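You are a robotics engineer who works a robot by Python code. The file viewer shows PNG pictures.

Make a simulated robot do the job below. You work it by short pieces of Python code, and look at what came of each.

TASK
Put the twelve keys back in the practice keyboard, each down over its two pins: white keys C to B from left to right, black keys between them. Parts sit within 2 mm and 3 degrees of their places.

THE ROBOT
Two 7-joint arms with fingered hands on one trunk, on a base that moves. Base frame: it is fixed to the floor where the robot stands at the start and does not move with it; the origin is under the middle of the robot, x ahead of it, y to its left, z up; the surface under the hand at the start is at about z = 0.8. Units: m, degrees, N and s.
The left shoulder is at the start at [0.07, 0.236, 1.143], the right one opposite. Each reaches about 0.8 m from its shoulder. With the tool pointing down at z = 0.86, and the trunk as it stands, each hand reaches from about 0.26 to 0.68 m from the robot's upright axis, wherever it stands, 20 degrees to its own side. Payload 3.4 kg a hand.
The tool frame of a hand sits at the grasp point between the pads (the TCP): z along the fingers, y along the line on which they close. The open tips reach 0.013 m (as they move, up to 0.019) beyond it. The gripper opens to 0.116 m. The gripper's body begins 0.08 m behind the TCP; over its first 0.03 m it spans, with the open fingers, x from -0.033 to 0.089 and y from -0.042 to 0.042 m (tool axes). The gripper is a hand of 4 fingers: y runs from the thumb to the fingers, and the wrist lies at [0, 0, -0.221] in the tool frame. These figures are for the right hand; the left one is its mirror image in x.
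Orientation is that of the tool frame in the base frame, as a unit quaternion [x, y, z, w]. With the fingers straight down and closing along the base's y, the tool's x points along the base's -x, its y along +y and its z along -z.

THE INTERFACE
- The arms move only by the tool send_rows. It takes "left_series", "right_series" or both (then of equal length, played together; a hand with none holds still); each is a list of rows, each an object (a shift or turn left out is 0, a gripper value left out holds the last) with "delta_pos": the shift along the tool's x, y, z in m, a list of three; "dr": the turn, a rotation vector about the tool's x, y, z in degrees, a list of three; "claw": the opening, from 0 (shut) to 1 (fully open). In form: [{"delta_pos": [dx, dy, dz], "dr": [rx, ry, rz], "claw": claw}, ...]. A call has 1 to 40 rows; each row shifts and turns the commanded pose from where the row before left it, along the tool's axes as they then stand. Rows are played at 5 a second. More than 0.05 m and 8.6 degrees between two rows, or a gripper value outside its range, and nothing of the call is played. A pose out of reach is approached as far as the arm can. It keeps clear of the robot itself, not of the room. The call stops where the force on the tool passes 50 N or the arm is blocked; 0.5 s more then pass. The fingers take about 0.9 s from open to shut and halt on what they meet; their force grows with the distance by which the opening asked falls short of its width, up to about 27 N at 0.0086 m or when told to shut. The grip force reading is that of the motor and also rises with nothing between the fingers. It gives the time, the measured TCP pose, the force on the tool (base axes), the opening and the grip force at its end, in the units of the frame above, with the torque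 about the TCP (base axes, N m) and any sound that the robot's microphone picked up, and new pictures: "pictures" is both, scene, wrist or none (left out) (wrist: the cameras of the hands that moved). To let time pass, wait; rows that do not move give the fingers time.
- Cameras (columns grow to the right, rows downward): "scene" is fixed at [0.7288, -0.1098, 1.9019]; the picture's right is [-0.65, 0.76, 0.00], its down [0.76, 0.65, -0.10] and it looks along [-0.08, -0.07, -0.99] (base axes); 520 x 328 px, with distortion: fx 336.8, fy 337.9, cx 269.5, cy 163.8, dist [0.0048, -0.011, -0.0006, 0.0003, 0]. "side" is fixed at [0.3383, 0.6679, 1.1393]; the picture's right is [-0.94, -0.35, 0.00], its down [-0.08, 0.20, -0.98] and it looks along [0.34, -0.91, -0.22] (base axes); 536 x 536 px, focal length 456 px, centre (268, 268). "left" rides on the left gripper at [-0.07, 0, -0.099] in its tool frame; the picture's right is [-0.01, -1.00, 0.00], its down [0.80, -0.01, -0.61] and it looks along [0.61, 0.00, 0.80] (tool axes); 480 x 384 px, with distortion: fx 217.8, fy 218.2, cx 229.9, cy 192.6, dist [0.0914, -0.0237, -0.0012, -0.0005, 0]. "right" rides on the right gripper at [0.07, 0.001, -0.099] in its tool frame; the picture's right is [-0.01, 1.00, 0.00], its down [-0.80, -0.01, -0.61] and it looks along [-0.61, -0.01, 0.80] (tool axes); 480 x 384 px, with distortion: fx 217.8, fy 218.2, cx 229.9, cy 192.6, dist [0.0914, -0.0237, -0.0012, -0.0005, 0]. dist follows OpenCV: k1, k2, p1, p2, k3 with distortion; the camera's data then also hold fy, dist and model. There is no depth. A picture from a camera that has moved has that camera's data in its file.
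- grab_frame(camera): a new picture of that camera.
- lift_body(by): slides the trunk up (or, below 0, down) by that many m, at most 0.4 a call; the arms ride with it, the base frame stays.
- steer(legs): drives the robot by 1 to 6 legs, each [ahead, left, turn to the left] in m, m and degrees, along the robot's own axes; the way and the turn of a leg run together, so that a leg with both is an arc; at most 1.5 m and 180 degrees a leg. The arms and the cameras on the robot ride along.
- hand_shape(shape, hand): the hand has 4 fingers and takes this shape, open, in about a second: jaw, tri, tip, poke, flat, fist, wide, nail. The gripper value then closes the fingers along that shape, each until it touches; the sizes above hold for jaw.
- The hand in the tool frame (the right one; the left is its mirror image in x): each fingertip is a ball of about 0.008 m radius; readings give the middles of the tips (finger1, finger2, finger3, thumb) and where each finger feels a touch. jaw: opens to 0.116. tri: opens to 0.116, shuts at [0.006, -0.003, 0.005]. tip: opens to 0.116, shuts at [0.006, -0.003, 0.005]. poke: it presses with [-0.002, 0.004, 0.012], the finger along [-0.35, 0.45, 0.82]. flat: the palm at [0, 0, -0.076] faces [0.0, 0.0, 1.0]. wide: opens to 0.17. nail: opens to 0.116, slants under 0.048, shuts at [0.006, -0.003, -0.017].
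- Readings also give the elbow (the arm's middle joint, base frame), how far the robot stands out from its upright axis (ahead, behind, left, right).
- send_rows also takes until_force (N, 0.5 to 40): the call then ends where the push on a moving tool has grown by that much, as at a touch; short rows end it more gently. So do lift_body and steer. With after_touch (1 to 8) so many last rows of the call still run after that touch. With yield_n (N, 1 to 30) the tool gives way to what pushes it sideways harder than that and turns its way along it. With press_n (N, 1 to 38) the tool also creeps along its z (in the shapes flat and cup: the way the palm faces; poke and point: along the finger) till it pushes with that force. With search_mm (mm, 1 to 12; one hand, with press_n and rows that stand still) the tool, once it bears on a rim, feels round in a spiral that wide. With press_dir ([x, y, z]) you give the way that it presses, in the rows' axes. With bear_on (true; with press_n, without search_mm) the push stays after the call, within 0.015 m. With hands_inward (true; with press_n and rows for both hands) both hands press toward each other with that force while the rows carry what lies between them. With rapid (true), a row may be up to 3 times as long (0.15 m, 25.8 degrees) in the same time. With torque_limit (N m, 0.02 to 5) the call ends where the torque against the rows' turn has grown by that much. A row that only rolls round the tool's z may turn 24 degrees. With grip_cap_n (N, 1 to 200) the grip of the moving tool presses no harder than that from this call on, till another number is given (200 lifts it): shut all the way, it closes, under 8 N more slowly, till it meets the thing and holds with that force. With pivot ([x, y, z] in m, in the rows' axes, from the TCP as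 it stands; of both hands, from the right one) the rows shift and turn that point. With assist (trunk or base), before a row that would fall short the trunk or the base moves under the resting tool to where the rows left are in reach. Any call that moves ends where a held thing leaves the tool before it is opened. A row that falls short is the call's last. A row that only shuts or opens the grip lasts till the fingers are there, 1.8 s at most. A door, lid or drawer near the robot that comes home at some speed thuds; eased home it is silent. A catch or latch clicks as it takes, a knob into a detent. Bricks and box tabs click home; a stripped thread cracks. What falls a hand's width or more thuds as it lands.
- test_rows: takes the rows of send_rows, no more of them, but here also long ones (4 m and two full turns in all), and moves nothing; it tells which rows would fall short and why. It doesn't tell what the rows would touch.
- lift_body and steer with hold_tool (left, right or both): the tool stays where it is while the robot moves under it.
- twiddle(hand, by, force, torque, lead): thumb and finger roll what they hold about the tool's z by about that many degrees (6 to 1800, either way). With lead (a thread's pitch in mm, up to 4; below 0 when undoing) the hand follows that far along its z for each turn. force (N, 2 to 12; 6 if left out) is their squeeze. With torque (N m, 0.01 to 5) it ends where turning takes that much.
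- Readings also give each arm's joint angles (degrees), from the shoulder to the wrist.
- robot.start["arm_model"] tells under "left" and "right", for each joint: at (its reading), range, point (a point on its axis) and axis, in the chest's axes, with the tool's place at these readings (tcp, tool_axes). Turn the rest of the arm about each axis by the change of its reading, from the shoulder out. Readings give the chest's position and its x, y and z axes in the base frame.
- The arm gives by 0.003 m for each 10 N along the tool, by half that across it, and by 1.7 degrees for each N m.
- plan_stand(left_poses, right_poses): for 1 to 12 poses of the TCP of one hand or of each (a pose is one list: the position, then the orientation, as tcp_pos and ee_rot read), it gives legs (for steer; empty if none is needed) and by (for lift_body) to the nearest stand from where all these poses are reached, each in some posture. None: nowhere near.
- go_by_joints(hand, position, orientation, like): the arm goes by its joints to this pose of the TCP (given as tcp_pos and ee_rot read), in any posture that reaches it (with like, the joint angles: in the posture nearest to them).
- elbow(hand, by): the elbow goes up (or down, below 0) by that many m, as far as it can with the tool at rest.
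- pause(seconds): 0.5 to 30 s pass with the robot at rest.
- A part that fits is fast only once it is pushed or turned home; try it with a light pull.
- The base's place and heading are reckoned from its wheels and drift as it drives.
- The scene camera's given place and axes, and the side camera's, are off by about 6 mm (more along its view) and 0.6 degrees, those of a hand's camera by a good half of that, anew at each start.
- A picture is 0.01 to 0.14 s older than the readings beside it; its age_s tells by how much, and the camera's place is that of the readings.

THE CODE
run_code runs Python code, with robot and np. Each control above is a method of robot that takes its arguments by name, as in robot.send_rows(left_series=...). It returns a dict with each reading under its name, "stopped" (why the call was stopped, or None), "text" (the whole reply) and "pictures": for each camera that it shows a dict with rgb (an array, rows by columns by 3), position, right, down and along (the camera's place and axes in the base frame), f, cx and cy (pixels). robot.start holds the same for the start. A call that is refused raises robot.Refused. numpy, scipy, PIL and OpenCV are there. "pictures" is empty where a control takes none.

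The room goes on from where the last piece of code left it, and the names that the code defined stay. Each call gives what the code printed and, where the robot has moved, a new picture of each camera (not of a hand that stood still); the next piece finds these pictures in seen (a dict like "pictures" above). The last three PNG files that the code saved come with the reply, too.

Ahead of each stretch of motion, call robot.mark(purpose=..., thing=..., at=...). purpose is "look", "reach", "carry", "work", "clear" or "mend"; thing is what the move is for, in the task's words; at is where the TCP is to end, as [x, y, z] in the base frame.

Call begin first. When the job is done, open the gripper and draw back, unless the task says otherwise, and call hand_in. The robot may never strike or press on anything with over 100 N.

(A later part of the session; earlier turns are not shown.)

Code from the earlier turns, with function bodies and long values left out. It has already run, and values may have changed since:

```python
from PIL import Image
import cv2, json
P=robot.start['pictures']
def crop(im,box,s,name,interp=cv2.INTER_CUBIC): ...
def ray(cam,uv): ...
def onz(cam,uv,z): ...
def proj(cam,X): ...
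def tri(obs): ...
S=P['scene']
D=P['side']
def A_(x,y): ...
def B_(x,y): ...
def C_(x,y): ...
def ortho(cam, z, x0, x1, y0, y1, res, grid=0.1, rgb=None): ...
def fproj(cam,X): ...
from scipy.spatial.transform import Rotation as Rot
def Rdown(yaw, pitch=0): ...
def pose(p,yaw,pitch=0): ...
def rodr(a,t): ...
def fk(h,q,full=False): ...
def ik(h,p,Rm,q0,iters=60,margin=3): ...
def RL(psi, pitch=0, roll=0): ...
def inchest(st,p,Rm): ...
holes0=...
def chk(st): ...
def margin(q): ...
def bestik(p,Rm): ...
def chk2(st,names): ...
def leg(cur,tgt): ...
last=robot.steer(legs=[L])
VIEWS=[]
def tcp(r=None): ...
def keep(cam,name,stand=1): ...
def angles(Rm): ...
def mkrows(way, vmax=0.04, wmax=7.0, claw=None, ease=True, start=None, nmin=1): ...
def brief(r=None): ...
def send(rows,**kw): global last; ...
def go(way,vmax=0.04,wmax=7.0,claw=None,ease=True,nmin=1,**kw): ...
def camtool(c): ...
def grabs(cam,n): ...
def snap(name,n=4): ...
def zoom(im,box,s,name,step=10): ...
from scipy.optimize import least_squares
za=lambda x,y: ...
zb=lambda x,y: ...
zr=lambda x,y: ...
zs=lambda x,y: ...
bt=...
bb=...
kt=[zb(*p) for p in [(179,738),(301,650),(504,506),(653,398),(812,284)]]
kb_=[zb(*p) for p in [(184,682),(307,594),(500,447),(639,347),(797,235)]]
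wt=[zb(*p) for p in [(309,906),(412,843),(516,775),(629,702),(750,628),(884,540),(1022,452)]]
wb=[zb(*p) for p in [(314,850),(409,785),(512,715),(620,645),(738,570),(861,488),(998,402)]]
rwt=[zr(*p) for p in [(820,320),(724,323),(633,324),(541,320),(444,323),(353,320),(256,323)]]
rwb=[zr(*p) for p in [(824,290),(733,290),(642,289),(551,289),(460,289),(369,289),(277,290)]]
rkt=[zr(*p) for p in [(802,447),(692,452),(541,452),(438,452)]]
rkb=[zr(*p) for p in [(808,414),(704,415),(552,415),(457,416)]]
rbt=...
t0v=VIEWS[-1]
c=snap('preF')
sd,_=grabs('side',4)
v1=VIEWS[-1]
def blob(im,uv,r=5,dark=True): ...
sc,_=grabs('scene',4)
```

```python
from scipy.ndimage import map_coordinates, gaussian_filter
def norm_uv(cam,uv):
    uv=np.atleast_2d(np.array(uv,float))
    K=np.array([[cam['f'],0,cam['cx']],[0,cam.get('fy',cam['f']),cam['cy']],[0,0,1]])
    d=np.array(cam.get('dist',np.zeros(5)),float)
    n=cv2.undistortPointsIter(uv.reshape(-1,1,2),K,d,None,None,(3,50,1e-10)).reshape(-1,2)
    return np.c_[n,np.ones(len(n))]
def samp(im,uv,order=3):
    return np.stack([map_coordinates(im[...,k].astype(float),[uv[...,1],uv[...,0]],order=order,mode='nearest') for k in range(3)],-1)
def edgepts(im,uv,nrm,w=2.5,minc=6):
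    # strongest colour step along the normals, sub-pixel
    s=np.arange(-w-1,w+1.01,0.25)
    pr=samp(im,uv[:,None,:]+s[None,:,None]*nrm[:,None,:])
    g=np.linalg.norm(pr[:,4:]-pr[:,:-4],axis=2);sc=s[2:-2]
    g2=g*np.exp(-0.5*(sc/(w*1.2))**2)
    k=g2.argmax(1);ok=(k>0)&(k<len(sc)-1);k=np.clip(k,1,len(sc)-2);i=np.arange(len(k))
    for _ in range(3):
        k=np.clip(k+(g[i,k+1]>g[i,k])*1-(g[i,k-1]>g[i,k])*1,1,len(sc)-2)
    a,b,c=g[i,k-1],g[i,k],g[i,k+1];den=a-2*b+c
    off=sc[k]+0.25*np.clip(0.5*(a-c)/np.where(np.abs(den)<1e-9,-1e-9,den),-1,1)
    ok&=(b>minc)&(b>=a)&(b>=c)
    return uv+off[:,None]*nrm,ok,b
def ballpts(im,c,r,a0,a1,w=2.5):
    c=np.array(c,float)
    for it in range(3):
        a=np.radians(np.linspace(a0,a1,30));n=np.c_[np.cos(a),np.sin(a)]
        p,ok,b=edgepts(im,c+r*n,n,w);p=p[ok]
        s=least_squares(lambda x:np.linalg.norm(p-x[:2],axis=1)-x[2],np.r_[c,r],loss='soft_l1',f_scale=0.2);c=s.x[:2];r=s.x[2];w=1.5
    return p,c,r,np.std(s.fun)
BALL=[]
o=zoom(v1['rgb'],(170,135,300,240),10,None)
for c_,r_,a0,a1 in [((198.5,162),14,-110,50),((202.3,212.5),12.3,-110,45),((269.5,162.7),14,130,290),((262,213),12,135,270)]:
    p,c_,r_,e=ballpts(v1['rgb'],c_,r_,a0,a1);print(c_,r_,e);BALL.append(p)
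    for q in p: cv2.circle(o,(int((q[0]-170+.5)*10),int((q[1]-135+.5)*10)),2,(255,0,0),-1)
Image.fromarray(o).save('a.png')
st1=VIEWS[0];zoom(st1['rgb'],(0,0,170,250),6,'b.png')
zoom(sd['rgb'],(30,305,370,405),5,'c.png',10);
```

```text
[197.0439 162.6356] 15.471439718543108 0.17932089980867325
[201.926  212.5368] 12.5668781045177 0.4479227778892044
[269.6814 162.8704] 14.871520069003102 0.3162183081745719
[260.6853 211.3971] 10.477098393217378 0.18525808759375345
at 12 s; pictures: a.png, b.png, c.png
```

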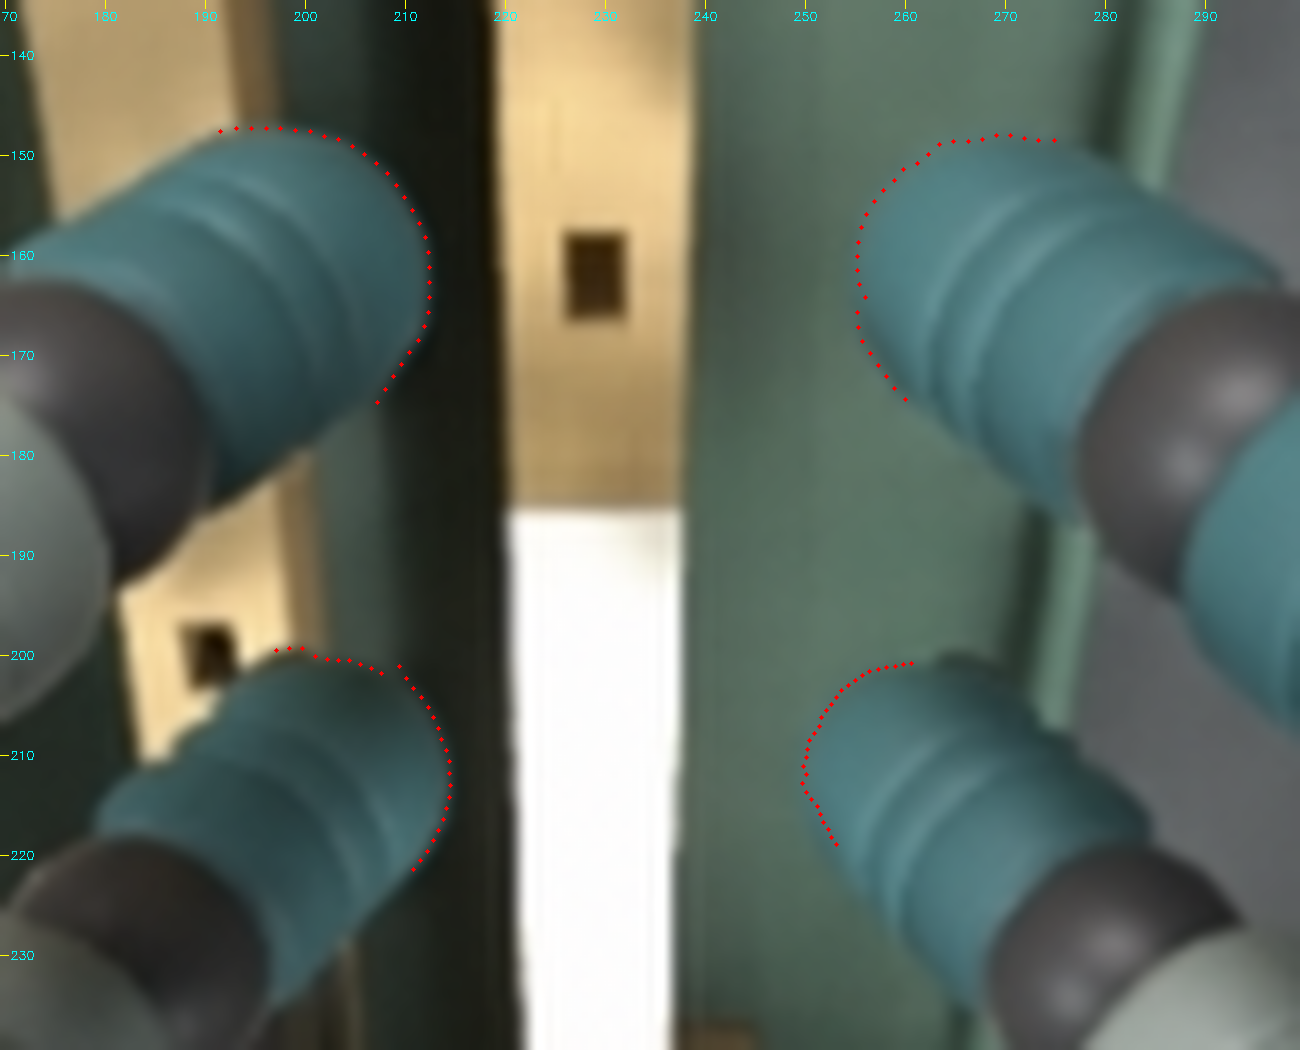

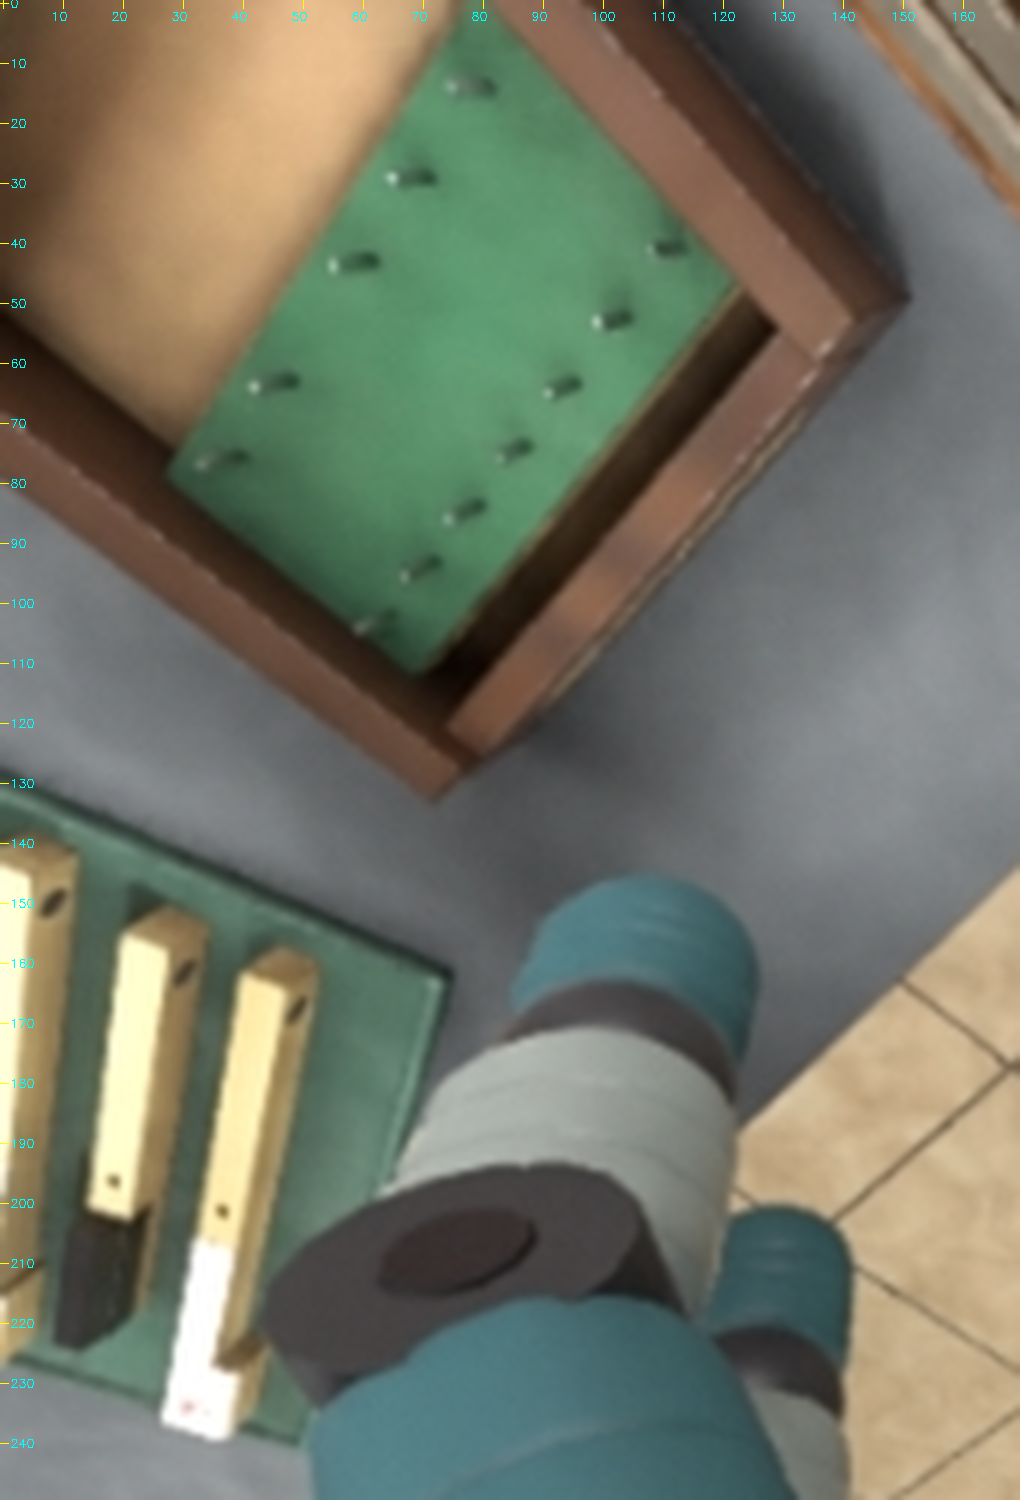

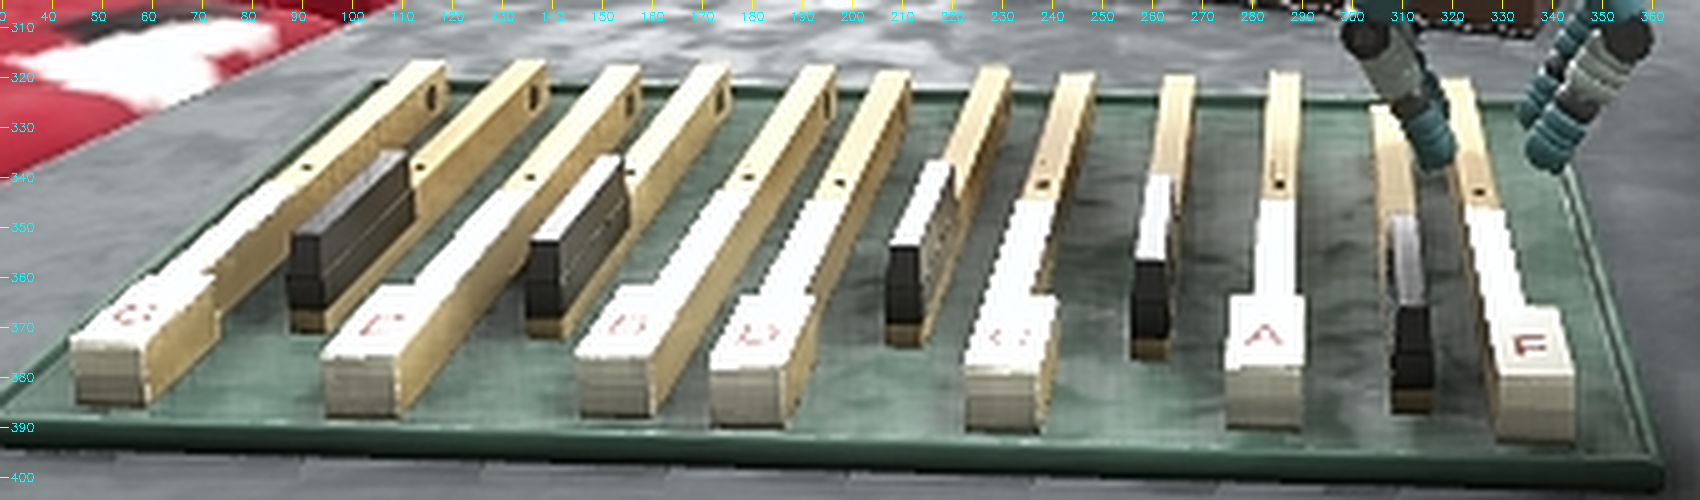

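```python
src=r'''
import numpy as np, cv2
from scipy.optimize import least_squares
def rv(v): return cv2.Rodrigues(np.asarray(v,float))[0]
def rz(a):
    c,s=np.cos(a),np.sin(a);return np.array([[c,-s,0],[s,c,0],[0,0,1.]])
class BA:
    def __init__(s): s.val={};s.pri={};s.fac={}
    def par(s,n,v,sig=None,mean=None):
        v=np.atleast_1d(np.array(v,float));s.val[n]=v.copy()
        s.pri[n]=(v.copy() if mean is None else np.atleast_1d(np.array(mean,float)),np.ones(len(v))*(1e3 if sig is None else np.array(sig,float)))
    def add(s,name,deps,fn,robust=True): s.fac[name]=(list(deps),fn,robust)
    def drop(s,pref):
        for k in [k for k in s.fac if k.startswith(pref)]: del s.fac[k]
    def solve(s,free=None,iters=8,facs=None,verbose=False):
        F={k:f for k,f in s.fac.items() if (facs is None or facs(k))}
        used=set(d for f in F.values() for d in f[0])
        free=[n for n in s.val if n in used and (free is None or n in free)]
        F={k:f for k,f in F.items() if any(d in free for d in f[0])}
        ix={};N=0
        for n in free: ix[n]=np.arange(N,N+len(s.val[n]));N+=len(s.val[n])
        for it in range(iters):
            H=np.zeros((N,N));g=np.zeros(N);cost=0
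            for n in free:
                m,sg=s.pri[n];H[ix[n],ix[n]]+=1/sg**2;g[ix[n]]+=(s.val[n]-m)/sg**2
            for k,(deps,fn,rob) in F.items():
                r=fn(s.val);cols=[];J=[]
                if len(r)==0: continue
                for d in deps:
                    if d not in ix: continue
                    v=s.val[d]
                    for j in range(len(v)):
                        o=v[j];v[j]=o+1e-6;J.append((fn(s.val)-r)/1e-6);v[j]=o;cols.append(ix[d][j])
                J=np.array(J).T;w=1/(1+(r/1.5)**2) if rob and it>0 else (1/np.sqrt(1+(r/1.5)**2) if rob else np.ones(len(r)))
                H[np.ix_(cols,cols)]+=J.T@(J*w[:,None]);g[cols]+=J.T@(w*r);cost+=(w*r*r).sum()
            dx=-np.linalg.solve(H,g)
            for n in free: s.val[n]+=dx[ix[n]]
            if verbose: print(it,round(cost,1),np.abs(dx).max())
            if np.abs(dx).max()<1e-5: break
        s.C=np.linalg.inv(H);s.ix=ix
    def sd(s,n): return np.sqrt(np.diag(s.C)[s.ix[n]])
'''
open('ba.py','w').write(src);exec(src)
B=BA();CAM={}
MN_t=np.array([-0.07,-0.0006,-0.0988]);MN_R=np.array([[-0.0082,-1,0.0003],[0.795,-0.0066,-0.6066],[0.6066,-0.005,0.795]]).T
def orth(M):
    u,s_,vt=np.linalg.svd(M);return u@vt
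MN_R=orth(MN_R)
D2=np.pi/180
B.par('mount',np.zeros(6),[.005]*3+[.5*D2]*3)   # in tool axes
B.par('mountR',np.zeros(6),[.004]*3+[.4*D2]*3)
B.par('odo0',np.zeros(3),[.01,.01,1*D2])
def addcam(name,c,kind,noise=(0.0006,0.12)):
    c=dict(c);c['kind']=kind;c['Rc']=orth(np.array([c['right'],c['down'],c['along']]).T);c['key']=name
    if kind=='fixed': B.par('v:'+name,np.zeros(6),[.012,.012,.012]+[1*D2]*3);c['deps']=['v:'+name]
    else:
        B.par('v:'+name,np.zeros(6),[noise[0]]*3+[noise[1]*D2]*3)
        c['Rt']=c['Rc']@MN_R.T;c['pt']=c['position']-c['Rt']@MN_t
        c['deps']=['v:'+name,'mountR' if kind=='right0' else 'mount']+(['odo0'] if kind in('left0','right0') else [])
    CAM[name]=c;return c
def toolpose(c,V):
    d=V['v:'+c['key']];Rt=rv(d[3:])@c['Rt'];pt=c['pt']+d[:3]
    if c['kind'] in('left0','right0'):
        o=V['odo0'];Z=rz(o[2]);Rt=Z@Rt;pt=Z@pt+[o[0],o[1],0]
    return pt,Rt
def campose(c,V):
    if c['kind']=='fixed':
        d=V['v:'+c['key']];return c['position']+d[:3],rv(d[3:])@c['Rc']
    pt,Rt=toolpose(c,V);m=V['mountR' if c['kind']=='right0' else 'mount']
    return pt+Rt@(MN_t+m[:3]),Rt@rv(m[3:])@MN_R
def cal(name):
    c=dict(CAM[name]);p,Rm=campose(c,B.val);c['position']=p;c['right'],c['down'],c['along']=Rm.T;return c
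def addpts(tag,cam,deps,fn,uv,sig=0.4):
    c=CAM[cam];n=norm_uv(c,uv)[:,:2];k=c['f']/sig
    def f(V):
        p,Rm=campose(c,V);X=(np.atleast_2d(fn(V))-p)@Rm
        return ((X[:,:2]/X[:,2:]-n)*k).ravel()
    B.add(cam+'/'+tag,c['deps']+deps,f)
addcam('scene',S,'fixed');addcam('side',D,'fixed');addcam('l0',P['left'],'left0');addcam('r0',P['right'],'right0')
for v in VIEWS: addcam(v['name'],v,'left',(0.0015,0.2) if v['name']=='stand1' else (0.0006,0.12))
# keyboard: origin under the middle of the balance row, X to the back, Y to the C side, z absolute above kb[2]
B.par('kb',[0.695,-0.445,0.0,0.0],[1,1,1e-6,1])
Y0=np.r_[0.0822-0.0141*(np.arange(5)+.5),0.0117-0.01342*(np.arange(7)+.5)]
B.par('pinY',Y0,0.0005);B.par('p7',0.0235,0.001)
B.par('kd',[0.122,0.079,0.864,0.836,0.845,0.830],0.03)  # Lw, Lb, z balance tip, z balance foot, z front tip, z front foot
B.par('ck',[0.084,0.099,-0.153,0.145,0.853,0.80],0.03)  # cheek inner, outer, front, back, top, table
BL=[1,3,6,8,10];WH=[0,2,4,5,7,9,11];NAMES='C C# D D# E F F# G G# A A# B'.split()
def kbw(V,X,kb='kb'):
    k=V[kb];return np.atleast_2d(X)@rz(k[3]).T+k[:3]
def pins(V,row,top,idx=None):
    d=V['kd'];Y=V['pinY']
    if row=='b':X=np.c_[np.zeros(12),Y,np.full(12,d[2 if top else 3])]
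    if row=='k':X=np.c_[np.full(5,-d[1]),Y[BL],np.full(5,d[4 if top else 5])]
    if row=='w':X=np.c_[np.full(7,-d[0]),(3-np.arange(7))*V['p7'][0],np.full(7,d[4 if top else 5])]
    return X if idx is None else X[idx]
KD=['kb','pinY','p7','kd']
z6=lambda x,y:(x/6-.5,y/6-.5)
for cam,row,top,uv in [('kb0','b',1,bt),('kb0','b',0,bb),('kb0','k',1,kt),('kb0','k',0,kb_),('kb0','w',1,wt),('kb0','w',0,wb),('r0','w',1,rwt),('r0','w',0,rwb),('r0','k',1,rkt),('r0','k',0,rkb),('r0','b',1,rbt),
   ('stand1','k',1,[z6(*p) for p in [(201,465),(253,387),(334,266),(391,179),(452,86)]]),('stand1','w',1,[z6(*p) for p in [(360,629),(404,576),(449,520),(501,457),(548,393),(598,322),(651,249)]])]:
    addpts('pin%s%d'%(row,top),cam,KD,lambda V,row=row,top=top,n=len(uv):kbw(V,pins(V,row,top)[:n]),uv,0.35 if top else 0.9)
def cheek(V,code):
    c=V['ck'];side,io,fb,tb=code
    return kbw(V,[c[2 if fb=='f' else 3],(1 if side=='L' else -1)*c[0 if io=='i' else 1],c[4 if tb=='t' else 5]])[0]
z3=lambda x,y:(x/3-.5,y/3-.5)
for cam,L_ in [('kb0',{'Loft':zb(330,1100),'Lift':zb(388,1068),'Rift':zb(1242,582)}),('r0',{'Loft':zr(918,213),'Lift':zr(857,220),'Lofb':zr(935,110),'Lobt':zr(975,937)}),
   ('stand1',{'Loft':z6(432,802),'Rofb':z6(910,298),'Roft':z6(851,322)}),('side',{'Loft':zs(1280,355),'Lobt':zs(122,258),'Lofb':zs(1272,578),'Lobb':zs(120,445),'Roft':zs(1432,180),'Robt':zs(400,98)}),
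   ('scene',{'Roft':B_(562,80),'Loft':B_(930,393),'Lobt':B_(428,962),'Robt':B_(60,630)})]:
    addpts('cheek',cam,['kb','ck'],lambda V,k=list(L_):np.array([cheek(V,c) for c in k]),list(L_.values()),0.6)
# keys: origin at the hole on the wood's top, x to the front, z up
B.par('ztray',0.828,0.03)
B.par('kdim',[0.121,0.020,0.098,0.147,0.0122,0.0223,0.022,0.0005],[.01,.01,.01,.01,.001,.002,.005,.001]) # tail, white start, head start, head end, width, head width, height, ivory
B.par('bdim',[0.020,0.095,0.010,0.012],[.01,.01,.002,.005])
for k,v in holes0.items(): B.par('t:'+k,[v[0],v[1],107.7*D2],[.05,.05,.1])
def keyw(V,k,X):
    t=V['t:'+k];return np.atleast_2d(X)@rz(t[2]).T+[t[0],t[1],V['ztray'][0]]
for k,o in dict(C=.0047,D=0,E=-.0047,F=.005,G=.0017,A=-.0017,B=-.005).items(): B.par('ho:'+k,o,0.0006)
def kp(V,k,code):
    d=V['kdim'];b=V['bdim']
    if code=='hole':X=[0,0,0]
    elif code[0]=='t':X=[-d[0],{'l':-1,'r':1,'c':0}[code[1]]*d[4]/2,0]
    elif code[0]=='h':X=[d[3] if code[2]!='s' else d[2],V['ho:'+k][0]+{'l':-1,'r':1,'c':0}[code[1]]*d[5]/2,d[7] if code[2]!='b' else -d[6]]
    elif code[0]=='w':X=[d[1],0,d[7]/2]
    elif code[0]=='k':X=[b[1] if code[1] in 'fb' else b[0],0,b[3] if code[1]!='b' else -d[6]]
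    return keyw(V,k,X)[0]
def addkeypts(cam,L_,sig=0.4,tag='keys'):
    for k in set(a for a,b,c in L_):
        it=[(b,c) for a,b,c in L_ if a==k]
        addpts(tag+k,cam,['t:'+k,'ztray','kdim','bdim']+(['ho:'+k] if 'ho:'+k in B.val else []),lambda V,k=k,it=it:np.array([kp(V,k,b) for b,c in it]),[c for b,c in it],sig)
order=['F','b1','A','b2','C','b3','D','B','b4','E','b5','G']
sh=[(670,234),(654,295),(612,355),(592,429),(561,508),(526,563),(510,640),(477,697),(439,776),(424,845),(378,917),(353,997)]
stl=[(458,147),(439,208),(400,265),(378,343),(346,415),(310,473),(294,550),(261,603),(223,683),(206,749),(162,821),(132,900)]
addkeypts('scene',[(k,'hole',A_(*p)) for k,p in zip(order,sh)],0.3,'h');addkeypts('scene',[(k,'tc',A_(*p)) for k,p in zip(order,stl)],0.6,'t')
addkeypts('scene',[(k,'hct',A_(*p)) for k,p in dict(F=(933,331),A=(869,471),C=(824,612),D=(772,749),B=(733,821),E=(686,966),G=(620,1110)).items()],0.6,'f')
z5=lambda x,y:(30+x/5-.5,305+y/5-.5)
addkeypts('side',[(k,'hole',z5(*p)) for k,p in dict(F=(1479,192),A=(1279,184),C=(1043,185),D=(840,183),B=(749,177),E=(530,177),G=(307,167),b5=(420,167)).items()],0.35,'h')
addkeypts('side',[(k,'hct',z5(*p)) for k,p in dict(F=(1536,374),A=(1263,368),C=(1002,368),D=(747,367),B=(613,357),E=(360,358),G=(107,347)).items()]+[(k,'hcb',z5(*p)) for k,p in dict(F=(1535,443),A=(1263,429),C=(1002,431),D=(749,427),B=(616,417),E=(363,417),G=(110,406)).items()]
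  +[('b2','kf',z5(1150,258)),('b2','kb',z5(1149,360)),('b3','kf',z5(904,246)),('b3','kb',z5(903,347)),('b4','kf',z5(543,241)),('b4','kb',z5(544,338)),('b5','kf',z5(305,235)),('b5','kb',z5(308,333)),('b2','kr',z5(1158,175))],0.5,'f')
zl=lambda x,y:(180+x/6-.5,y/6-.5)
addkeypts('l0',[('F','hole',zl(869,179)),('F','hlt',zl(291,374)),('F','hrt',zl(318,469)),('F','hrs',zl(488,404)),('F','wc',zl(793,208)),('A','hrt',zl(233,87))])
zq=lambda x,y:(240+x/5-.5,80+y/5-.5)
addkeypts('r0',[('F','hole',zq(461,363)),('b1','hole',zq(475,433)),('A','hole',zq(461,511)),('F','hrt',zq(929,190)),('F','hlt',zq(921,243)),('F','tl',zq(148,467)),('F','tr',zq(142,436))],0.5)
addkeypts('stand1',[('F','hole',z6(222,1212)),('b1','hole',z6(114,1181)),('F','tl',z6(241,971)),('F','tr',z6(278,986)),('b1','tl',z6(122,933)),('b1','tr',z6(167,947))],0.5)
addkeypts('kb0',[('C','hole',z3(32,795)),('b2','hole',z3(116,807))],0.5)
addkeypts('tray0',[('F','hole',(233.4,206.1)),('b1','hole',(206.4,208.3)),('A','hole',(175.45,203.1)),('b2','hole',(141.8,206.1)),('C','hole',(38.7,205.6)) if False else ('F','wc',(233.1,217.9)),('F','tl',(230.4,102.8)),('F','tr',(244.5,103.1)),('b1','tl',(194.0,106.2)),('b1','tr',(208,106.6)),('A','tl',(150.7,95.6)),('A','tr',(165.3,96.4)),
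   ('F','hlt',(227.2,274.7)),('F','hrt',(241.1,274.9)),('F','hrs',(242.7,255.6)),('A','hlt',(176.8,273.2)),('A','hrt',(191.6,273.2)),('A','hls',(173.5,253.7)),('b1','kf',(207.5,261.5)),('b1','kr',(206,226))],0.3)
addkeypts('preF',[('F','hole',(229.0,162.2)),('A','hole',(118.95,156.5)),('b2','hole',(55.1,162.6)),('F','wc',(229,185.4)),('F','hlt',(222.9,282.6)),('F','hrt',(244.7,282.6)),('F','hrs',(246.6,253.6))],0.3)
def tips(V,cam,o):
    pt,Rt=toolpose(CAM[cam],V);return np.array([[-.019,o,.005],[.019,o,.005],[-.019,-o,.005],[.019,-o,.005]])@Rt.T+pt
addpts('tips','preF',[],lambda V:tips(V,'preF',0.0191),[(197.3,162.6),(202,212.5),(269.9,162.9),(262.4,212.9)],0.7)
addpts('tips','side',['v:preF'],lambda V:tips(V,'preF',0.0191)[[1,2,3]],[(316.4,334.4),(337.3,326.3),(338.8,334.8)],0.6)
B.solve(iters=12,verbose=True)
def rep(names):
    for n in names: print(n,B.val[n],'+-',B.sd(n) if n in B.ix else '')
rep(['mount','mountR','odo0','kb','kd','ck','p7','pinY','ztray','kdim','bdim','v:scene','v:side']+['v:'+v['name'] for v in VIEWS])
for k,(d,f,r) in B.fac.items():
    e=f(B.val)
    if np.sqrt((e**2).mean())>1.3: print(k,np.round(e,1))
```

```text
0 5455.8 0.018379457636066635
1 193.7 0.00819520344779887
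2 124.2 0.001510090767628944
3 118.2 0.0004764707207476754
4 117.0 0.0005606829600668622
5 116.4 0.0005546950133054351
6 115.9 0.0005326617253758443
7 115.5 0.0004936217965099465
8 115.2 0.00043701132362755705
9 114.8 0.00036840238038206557
10 114.5 0.00029607353464900405
11 114.2 0.00022777451847759547
mount [-0.0087  0.0037 -0.0013  0.0048  0.0028 -0.0055] +- [0.0005 0.0004 0.0008 0.0026 0.0025 0.0025]
mountR [-0.0009 -0.0007  0.0021  0.0051 -0.0014 -0.0021] +- [0.0021 0.0023 0.0016 0.0033 0.0042 0.0042]
odo0 [-0.0009 -0.0004 -0.0021] +- [0.0015 0.0023 0.0036]
kb [ 0.7049 -0.4417  0.     -0.0068] +- [0.0007 0.0007 0.     0.0026]
kd [0.1228 0.0799 0.8663 0.84   0.8483 0.8332] +- [0.0004 0.0003 0.0009 0.0012 0.0009 0.001 ]
ck [ 0.0842  0.0985 -0.1597  0.1362  0.8541  0.803 ] +- [0.0006 0.0005 0.0005 0.0014 0.001  0.0014]
p7 [0.0235] +- [0.0001]
pinY [ 0.0751  0.061   0.047   0.0328  0.0189  0.0051 -0.0084 -0.0218 -0.0353 -0.0488 -0.0622 -0.0756] +- [0.0003 0.0003 0.0003 0.0003 0.0003 0.0003 0.0002 0.0003 0.0002 0.0003 0.0002 0.0003]
ztray [0.825] +- [0.0008]
kdim [0.123  0.0191 0.0985 0.148  0.0126 0.0233 0.0197 0.0008] +- [0.0004 0.0003 0.0005 0.0005 0.0002 0.0003 0.0005 0.0004]
bdim [0.0175 0.0964 0.01   0.014 ] +- [0.0008 0.0011 0.002  0.0006]
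v:scene [ 0.0013  0.0061 -0.0052  0.0009 -0.0037  0.0045] +- [0.008  0.0073 0.0032 0.0066 0.0074 0.003 ]
v:side [ 0.0039 -0.0041 -0.0037  0.0012  0.0016 -0.0002] +- [0.0025 0.0031 0.0024 0.0024 0.0018 0.0027]
v:stand1 [-0.0001  0.0001  0.0001 -0.0004 -0.0009 -0.0013] +- [0.0011 0.001  0.0012 0.0025 0.0029 0.0021]
v:kb0 [-0.0001 -0.      0.     -0.0004  0.0017  0.0007] +- [0.0005 0.0005 0.0005 0.0019 0.0019 0.0017]
v:tray0 [ 0.0001  0.0002  0.0001  0.0006  0.0002 -0.0001] +- [0.0004 0.0004 0.0005 0.0017 0.0018 0.0016]
v:preF [ 0.0001 -0.0002 -0.0001 -0.0009 -0.0014  0.0004] +- [0.0005 0.0005 0.0005 0.0019 0.0019 0.0017]
side/fb2 [-0.2  0.9  0.3 -0.8  1.7 -2.4]
kb0/keysC [87.2 21.5]
kb0/keysb2 [86.  26.1]
tray0/keysb1 [-0.2 -0.5  0.3 -0.1 -0.   0.3  0.9  7.9 -0.3  0.2]
preF/tips [ 1.3 -1.1  0.9  0.8 -2.7 -0.6 -2.1  0.8]
at 12 s; pictures: none, as the robot has not moved
```

```python
B.drop('kb0/keys');B.drop('tray0/keysb1')
addkeypts('tray0',[('b1','hole',(206.4,208.3)),('b1','tl',(194.0,106.2)),('b1','tr',(208,106.6)),('b1','kf',(207.5,261.5))],0.3)
B.par('hdim',[0.0060,0.0038],0.001)
B.par('wi',0.0126,0.001)
def segdist(o,d,tmax,a,b):
    # least distance between rays o+t d (t<tmax) and the segment ab
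    s=np.linspace(0,1,12)[:,None];pts=a+(b-a)*s
    t=np.clip((pts-o)@d.T,0,tmax[None,:])
    return np.linalg.norm(o+t[...,None]*d[None]-pts[:,None],axis=2).min(0)
def fingerfree(c,X,V,mg=0.0012):
    p,Rm=campose(c,V);pt,Rt=toolpose(c,V)
    o=Rt.T@(p-pt);Xt=(X-pt)@Rt;d=Xt-o;L=np.linalg.norm(d,axis=1);d=d/L[:,None]
    ok=np.ones(len(X),bool);oy=c['opening']/2+0.008
    b=np.array([0.024,-0.076]);t=np.array([oy,0.005]);l1,l2=0.044,0.053;dd=np.linalg.norm(t-b)
    a=(l1*l1-l2*l2+dd*dd)/(2*dd);h=np.sqrt(max(l1*l1-a*a,0));e=(t-b)/dd;k=b+a*e+h*np.array([e[1],-e[0]])
    m=k+(t-k)*0.6
    for sx in(-.019,.019):
        for sy in(-1,1):
            f=lambda q:np.array([sx,sy*q[0],q[1]])
            ok&=segdist(o,d,L+0.01,f(m),f(t))>0.0083+mg
            ok&=segdist(o,d,L,f(k),f(m))>0.0105+mg
            ok&=segdist(o,d,L,f(b),f(k))>0.0125+mg
    return ok
def boxfree(o,X,boxes):
    ok=np.ones(len(X),bool)
    for (p,Rm,lo,hi) in boxes:
        oo=Rm.T@(o-p);d=(X-p)@Rm-oo;d=np.where(np.abs(d)<1e-9,1e-9,d)
        t1=(np.array(lo)-oo)/d;t2=(np.array(hi)-oo)/d
        tn=np.minimum(t1,t2).max(1);tf=np.maximum(t1,t2).min(1)
        ok&=~((tn<tf)&(tn<1)&(tf>0))
    return ok
def keyedges(V,k):
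    d=V['kdim'];b=V['bdim'];hl,hw=V['hdim']/2;w=d[4]/2;E={}
    x1=b[0] if k[0]=='b' else d[1]
    E['sl']=([-d[0],-w,0],[x1,-w,0]);E['sr']=([-d[0],w,0],[x1,w,0]);E['te']=([-d[0],-w,0],[-d[0],w,0])
    E['o1']=([-hl,-hw,0],[hl,-hw,0]);E['o2']=([-hl,hw,0],[hl,hw,0]);E['o3']=([-hl,-hw,0],[-hl,hw,0]);E['o4']=([hl,-hw,0],[hl,hw,0])
    if k[0]=='b':
        E['kb']=([b[0],-w*.7,0],[b[0],w*.7,0]);u=b[2]/2
        E['kl']=([b[0]+.004,-u,b[3]],[b[1],-u,b[3]]);E['kr']=([b[0]+.004,u,b[3]],[b[1],u,b[3]]);E['kf']=([b[1],-u,b[3]],[b[1],u,b[3]])
    else:
        z=d[7];o=V['ho:'+k][0];u=d[5]/2;wi=V['wi'][0]/2
        E['wb']=([d[1],-w,z/2],[d[1],w,z/2]);E['il']=([d[1],-wi,z],[d[2],-wi,z]);E['ir']=([d[1],wi,z],[d[2],wi,z])
        E['hl']=([d[2],o-u,z],[d[3],o-u,z]);E['hr']=([d[2],o+u,z],[d[3],o+u,z]);E['hf']=([d[3],o-u,z],[d[3],o+u,z])
    return E
def keyboxes(V,k,p,Rm,g=0.0008):
    d=V['kdim'];b=V['bdim'];w=d[4]/2+g
    if k[0]=='b': return [(p,Rm,[-d[0]-g,-w,-d[6]-g],[b[1]+g,w,g]),(p,Rm,[b[0]-g,-w,0],[b[1]+g,w,b[3]+g])]
    o=V['ho:'+k][0]
    return [(p,Rm,[-d[0]-g,-w,-d[6]-g],[d[2],w,2*g]),(p,Rm,[d[2]-g,o-d[5]/2-g,-d[6]-g],[d[3]+g,o+d[5]/2+g,2*g])]
DRAW={}
def addedges(tag,cam,deps,edgefn,posefn,w=2.5,boxes=(),sig=0.25,step=4,minc=8,only=None,skip=()):
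    c=CAM[cam];V=B.val;cc=cal(cam);E=edgefn(V);p,Rm=posefn(V);names=[];N=[];I=[];W=[];dr=[]
    for nm,(a,b) in E.items():
        if (only is not None and nm not in only) or nm in skip: continue
        a=Rm@np.array(a,float)+p;b=Rm@np.array(b,float)+p
        s=np.linspace(0,1,200);X=a+(b-a)*s[:,None];uv=fproj(cc,X)
        vis=((X-cc['position'])@cc['along']>0.03)
        if vis.sum()<3: continue
        s=s[vis];uv=uv[vis];l=np.r_[0,np.cumsum(np.linalg.norm(np.diff(uv,axis=0),axis=1))]
        if l[-1]<3: continue
        mg=min(2.5,l[-1]*0.35);n=int(np.clip((l[-1]-2*mg)/step+2,2,60));ss=np.interp(np.linspace(mg,l[-1]-mg,n),l,s)
        X=a+(b-a)*ss[:,None];uv=fproj(cc,X);t=fproj(cc,X+(b-a)*1e-3)-uv;t/=np.linalg.norm(t,axis=1)[:,None]+1e-12;nr=np.c_[-t[:,1],t[:,0]]
        H_,W_=c['rgb'].shape[:2]
        ok=(uv[:,0]>4)&(uv[:,0]<W_-5)&(uv[:,1]>3)&(uv[:,1]<(326 if c['kind']!='fixed' else H_-4))
        if c['kind']!='fixed': ok&=fingerfree(c,X,V)
        ok&=boxfree(cc['position'],X,boxes)
        if not ok.any(): continue
        ww=min(w,2.0) if nm[0]=='o' else w
        q,o2,bb_=edgepts(c['rgb'],uv[ok],nr[ok],ww,minc);q=q[o2]
        if len(q)==0: continue
        N.append(norm_uv(c,q));I+= [len(names)]*len(q);names.append(nm);dr.append(q)
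        W+=[1/sig/np.sqrt(max(1,len(q)/10))]*len(q)
    if not names:
        B.drop(cam+'/'+tag);return 0
    N=np.vstack(N);I=np.array(I);W=np.array(W)*c['f'];DRAW[cam+'/'+tag]=(np.vstack(dr),names,I,W/c['f'])
    def f(V):
        pc,Rc=campose(c,V);E=edgefn(V);p,Rm=posefn(V);M=Rc.T@Rm;t=Rc.T@(p-pc)
        AB=np.array([E[n] for n in names],float)@M.T+t
        l=np.cross(AB[:,0],AB[:,1]);l/=np.linalg.norm(l[:,:2],axis=1)[:,None]
        return (l[I]*N).sum(1)*W
    B.add(cam+'/'+tag,c['deps']+deps,f);return len(I)
def kdeps(k): return ['kdim','hdim']+(['bdim'] if k[0]=='b' else ['ho:'+k,'wi'])
def traypose(V,k,pn=None):
    t=V[pn or 't:'+k];return np.array([t[0],t[1],V['ztray'][0]]),rz(t[2])
def trayedges(cam,k,pn=None,w=2.5,others=(),**kw):
    pn=pn or 't:'+k
    bx=[b for o in others for b in keyboxes(B.val,o.split('@')[0],*traypose(B.val,o.split('@')[0],'t:'+o))]
    return addedges('E'+pn+'.',cam,kdeps(k)+[pn,'ztray'],lambda V:keyedges(V,k),lambda V:traypose(V,k,pn),w,bx,**kw)
def show(cam,name,box=(0,0,480,384),s=3):
    o=zoom(CAM[cam]['rgb'],box,s,None,20)
    for k,(q,names,I,W) in DRAW.items():
        if k.startswith(cam+'/') and k in B.fac:
            e=B.fac[k][1](B.val)/W
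            for u,r in zip(q,e): cv2.circle(o,(int((u[0]-box[0]+.5)*s),int((u[1]-box[1]+.5)*s)),2,(0,0,255) if abs(r)<0.5 else (255,0,0),-1)
    if name: Image.fromarray(o).save(name)
    return o
def resid(key):
    q,names,I,W=DRAW[key];e=B.fac[key][1](B.val)/W
    print(key,' '.join('%s:%.2f/%.2f(%d)'%(n,np.median(e[I==i]),np.std(e[I==i]),(I==i).sum()) for i,n in enumerate(names)))
h=onz(cal('preF'),[(190.6,200.2)],0.825)[0];t=onz(cal('preF'),[(166,0)],0.825)[0];print(h,t)
B.par('t:b1@2',[h[0],h[1],np.arctan2(h[1]-t[1],h[0]-t[0])],[.05,.05,.1])
for w in (3,1.5):
    for k in('F','A','b1'): trayedges('tray0',k,w=w,skip=('kl','kr','kf'))
    for k in('F','A'): trayedges('preF',k,w=w)
    trayedges('preF','b2',w=w,skip=('kl','kr','kf'))
    trayedges('preF','b1','t:b1@2',w=w)
    B.solve()
for k in DRAW: resid(k)
rep(['mount','ztray','kdim','bdim','hdim','wi','t:F','t:b1','t:b1@2','t:A','ho:F','ho:A','v:tray0','v:preF'])
show('preF','a.png');show('tray0','b.png',(100,60,300,300),5);
```

```text
[ 0.5315 -0.0532  0.825 ] [ 0.5641 -0.161   0.825 ]
tray0/Et:F. sl:0.16/0.13(29) sr:-0.10/0.12(29) te:0.14/0.07(4) o1:0.07/0.02(2) o2:0.05/0.04(2) o3:-0.07/0.01(2) o4:-0.16/0.01(2) wb:0.16/0.08(3) il:0.05/0.06(10) ir:-0.06/0.12(10) hl:-0.00/0.07(5) hr:-0.08/0.08(5) hf:-0.01/0.03(4)
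tray0/Et:A. sl:0.10/0.11(31) sr:-0.15/0.22(30) te:0.00/0.07(4) o1:-0.35/0.09(2) o2:0.02/0.13(2) o3:-0.10/0.05(2) o4:-0.12/0.00(2) wb:0.44/0.06(3) il:0.05/0.10(10) ir:0.02/0.12(10) hl:-0.00/0.10(5) hr:0.00/0.07(5) hf:-0.07/0.10(4)
tray0/Et:b1. sl:0.12/0.14(29) sr:-0.05/0.17(28) te:-0.04/0.09(4) o1:-0.12/0.03(2) o2:0.01/0.03(2) o3:0.24/0.03(2) o4:0.14/0.01(2) kb:-0.09/0.01(2)
preF/Et:F. sl:-0.05/0.13(29) sr:0.07/0.13(29) o1:0.02/0.13(2) o2:-0.11/0.03(2) o3:-0.07/0.01(2) o4:0.10/0.04(2) wb:-0.08/0.05(5) il:-0.04/0.13(17) ir:0.03/0.17(17) hl:-0.09/0.13(8) hr:0.03/0.12(8) hf:0.03/0.03(6)
preF/Et:A. sl:-0.01/0.07(27) sr:0.04/0.07(26) o1:0.03/0.02(3) o2:-0.06/0.07(3) o3:-0.08/0.01(2) o4:0.30/0.03(2)
preF/Et:b2. sl:-0.04/0.06(15) sr:0.03/0.04(23) o1:-0.03/0.07(3) o2:-0.00/0.07(3) o3:0.13/0.00(2) o4:-0.07/0.17(2) kb:0.02/0.01(4)
preF/Et:b1@2. sl:-0.03/0.11(38) sr:0.08/0.15(38) o1:-0.09/0.14(2) o2:-0.07/0.05(2) o3:0.12/0.04(2) o4:-0.15/0.11(2) kl:-0.00/0.13(8) kr:0.02/0.17(11) kf:0.00/0.01(3)
mount [-0.0089  0.0036 -0.0014  0.0047  0.0034 -0.005 ] +- [0.0005 0.0004 0.0007 0.002  0.0022 0.0024]
ztray [0.8253] +- [0.0008]
kdim [0.1231 0.0194 0.0983 0.1478 0.0126 0.023  0.0196 0.0011] +- [0.0004 0.0001 0.0005 0.0005 0.0001 0.0001 0.0004 0.0003]
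bdim [0.0194 0.0932 0.0098 0.0129] +- [0.0002 0.0006 0.0001 0.0003]
hdim [0.0066 0.0041] +- [0.0001 0.0001]
wi [0.013] +- [0.0001]
t:F [ 0.5136 -0.0942  1.8862] +- [0.0005 0.0007 0.0026]
t:b1 [ 0.545  -0.0801  1.8753] +- [0.0006 0.0007 0.0028]
t:b1@2 [ 0.5316 -0.0532  1.8766] +- [0.0006 0.0007 0.0027]
t:A [ 0.5831 -0.0756  1.8682] +- [0.0006 0.0007 0.0028]
ho:F [0.0051] +- [0.0001]
ho:A [-0.0016] +- [0.0001]
v:tray0 [ 0.0001  0.0002 -0.0001  0.0018  0.0001  0.0004] +- [0.0004 0.0004 0.0005 0.0016 0.0017 0.0014]
v:preF [ 0.     -0.0002  0.0002 -0.0017 -0.0014 -0.0002] +- [0.0005 0.0005 0.0004 0.0015 0.0017 0.0014]
at 12 s; pictures: a.png, b.png
```

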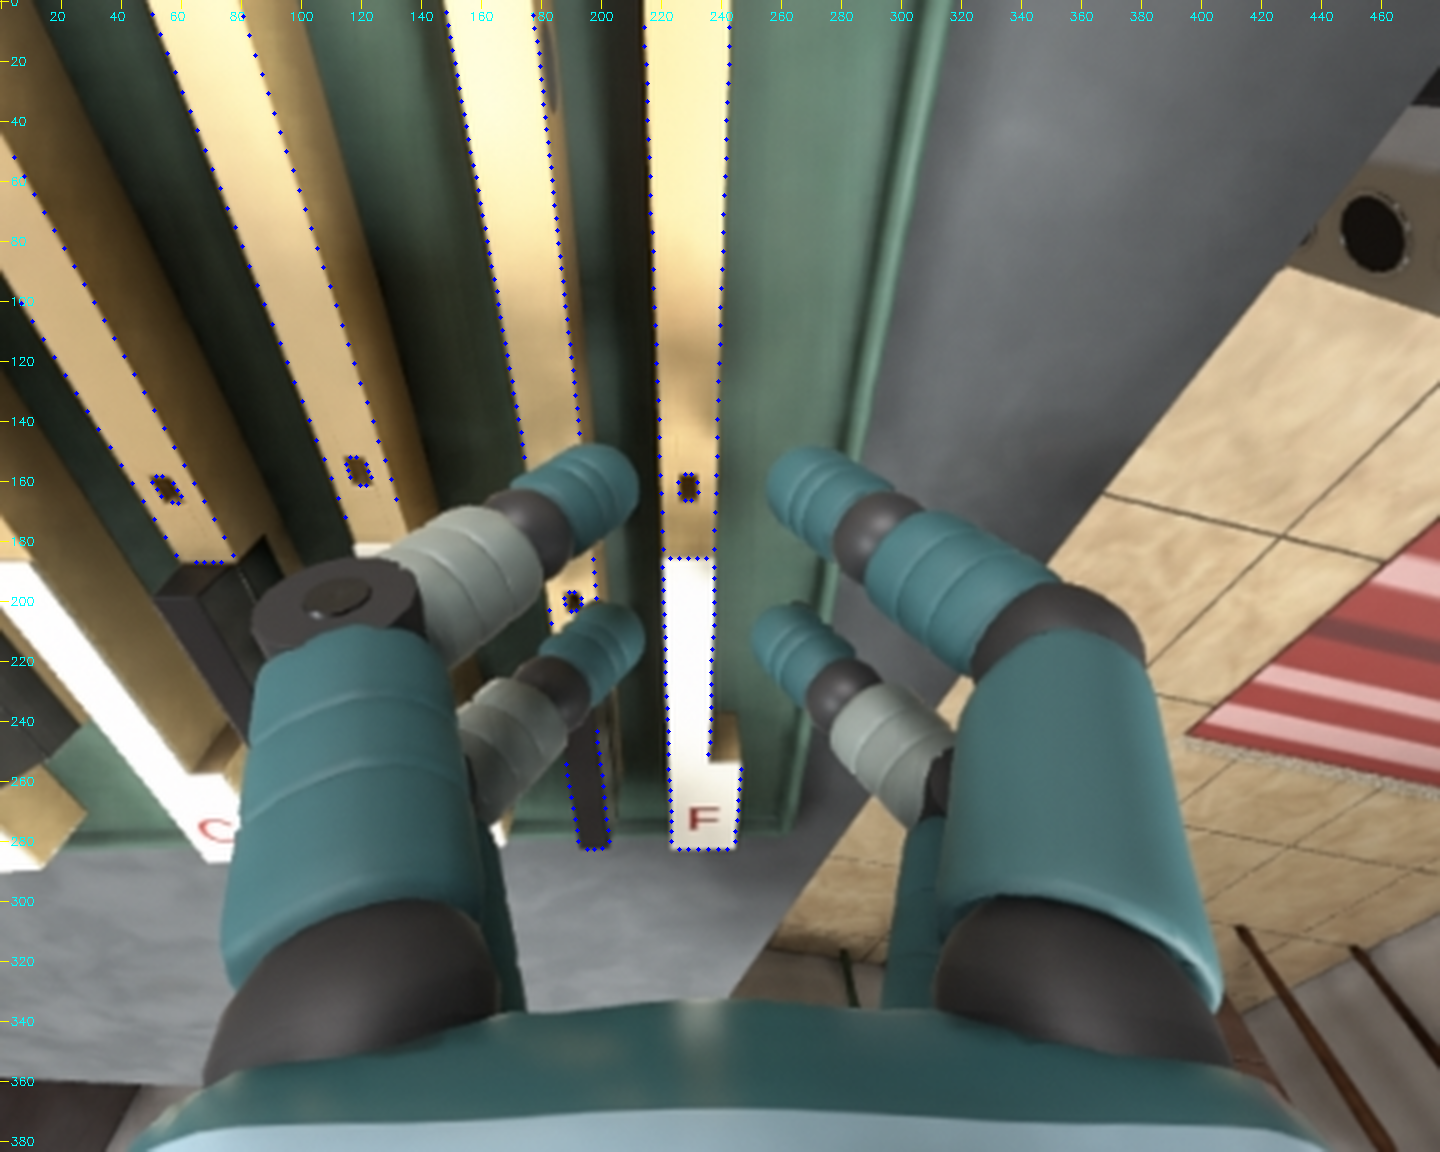

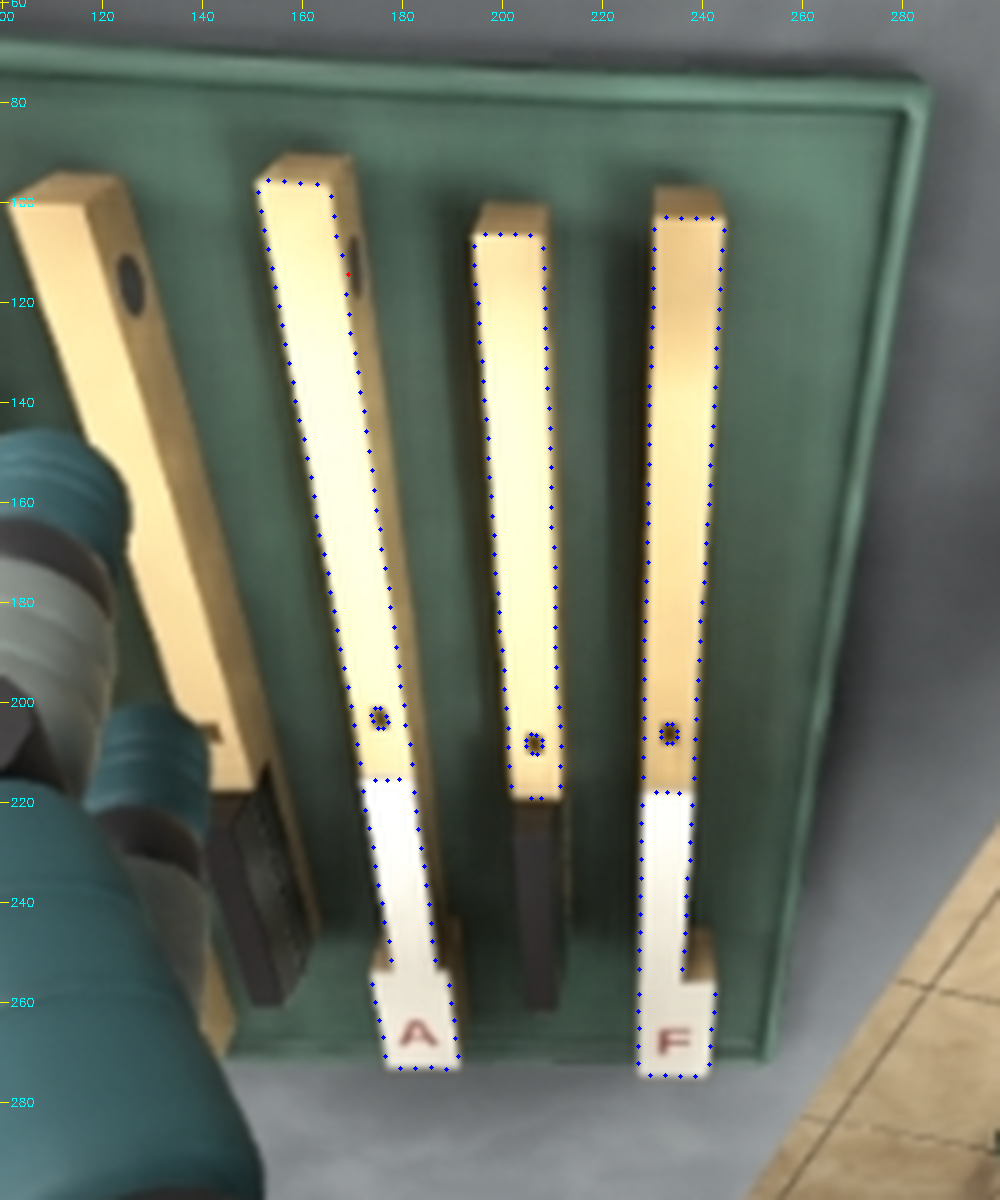

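```python
CUR='preF'
def cur(): return toolpose(CAM[CUR],B.val)
def look(name,n=3):
    global CUR
    c=snap(name,n);addcam(name,c,'left');CUR=name;return CAM[name]
def move(way,vmax=0.04,wmax=7.0,claw=None,ease=True,nmin=1,test=True,**kw):
    global CUR
    rows=mkrows(way,vmax,wmax,claw,ease,start=cur() if CUR else tcp(),nmin=nmin)
    if test:
        t=robot.test_rows(left_series=rows)['text']
        if not t.startswith('every row'): raise RuntimeError(t)
    CUR=None
    return send(rows,**kw)
def grasppose(k,pn,s,z):
    p,Rm=traypose(B.val,k,pn);g=p+Rm@[s,0,0];g[2]=z
    return g,RL(np.degrees(B.val[pn][2]))
g,Rg=grasppose('b1','t:b1@2',0.047,0.8397);print(g)
p0,_=cur()
robot.mark(purpose='reach',thing='black key',at=[float(x) for x in g])
move([([p0[0]+.001,p0[1]+.015,0.868],Rg),([g[0],g[1]-.004,0.868],Rg),([g[0],g[1],0.856],Rg),(g,Rg)],vmax=0.016)
look('g_b1')
for w in (3,1.5):
    trayedges('g_b1','b1','t:b1@2',w=w);trayedges('g_b1','F',w=w);trayedges('g_b1','A',w=w);trayedges('g_b1','b2',w=w,skip=('kl','kr','kf'));B.solve()
for k in DRAW:
    if k.startswith('g_b1'):resid(k)
rep(['mount','ztray','bdim','t:b1@2','v:g_b1'])
def intool(p,Rm,cam=None):
    pt,Rt=toolpose(CAM[cam or CUR],B.val);return Rt.T@(p-pt),Rt.T@Rm
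FL=np.diag([1,-1,-1.])
a,b=intool(*traypose(B.val,'b1','t:b1@2'));print('key in tool',a,Rot.from_matrix(b@FL).as_rotvec(degrees=True),'grip pt y',(a+b@[0.047,0,0.01]))
print(cur()[0],angles(cur()[1]))
show('g_b1','a.png');
```

```text
[ 0.5175 -0.0084  0.8397]
t 14.3 p [ 0.5176 -0.0082  0.8416] ang [107.5   -0.23  -0.12] F [0.1, 0.6, 0.1] T [-0.02, -0.02, -0.02] open 0.0222 grip 0.0 stopped None
    left_joint angles: [85.4, 142.6, -103.9, 119.2, -95.3, 73.6, -145.6] | left joints allow a turn about the tool's z of: [20.0, -320.0]
g_b1/Et:b1@2. sl:-0.05/0.14(10) sr:0.08/0.08(10) o1:-0.22/0.10(4) o2:0.17/0.05(4) o3:0.02/0.01(2) o4:-0.10/0.03(2) kb:0.11/0.03(4) kl:0.93/0.89(22) kr:-0.24/0.46(22) kf:0.02/0.03(4)
g_b1/Et:F. sl:-0.20/0.11(4) sr:0.02/0.09(4) o1:0.05/0.05(5) o2:-0.09/0.08(5) o4:-0.05/0.09(3) wb:0.06/0.18(7) il:-0.14/0.15(23) ir:0.02/0.12(22) hl:-0.08/0.09(3) hr:0.13/0.01(2) hf:-0.08/0.01(2)
g_b1/Et:A. sl:0.16/0.10(3) sr:-0.12/0.06(4) o1:-0.09/0.00(1) o2:0.02/0.06(2) o4:0.31/0.13(3) wb:-0.30/0.34(8) il:-0.07/0.09(28) ir:0.15/0.31(25) hr:0.21/0.08(2)
g_b1/Et:b2. sl:-0.04/0.05(4) sr:0.12/0.09(4) o1:0.10/0.07(6) o2:-0.09/0.05(6) o4:0.16/0.03(3) kb:-0.25/0.18(5)
mount [-0.0088  0.0035 -0.0011  0.0035  0.0048 -0.0059] +- [0.0005 0.0004 0.0006 0.0016 0.0018 0.0021]
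ztray [0.8259] +- [0.0007]
bdim [0.0191 0.093  0.0101 0.013 ] +- [0.0001 0.0004 0.0001 0.0002]
t:b1@2 [ 0.5312 -0.0532  1.8781] +- [0.0005 0.0006 0.0022]
v:g_b1 [ 0.0005  0.0003 -0.0007  0.0002 -0.     -0.0009] +- [0.0004 0.0004 0.0004 0.0015 0.0015 0.0012]
key in tool [-0.0464  0.0003  0.0156] [ 0.1313 -0.1806 -0.0915] grip pt y [0.0006 0.0002 0.0058]
[ 0.5169 -0.0091  0.8416] [107.5149  -0.1808  -0.1311]
at 14 s; pictures: scene, left, side, a.png
```

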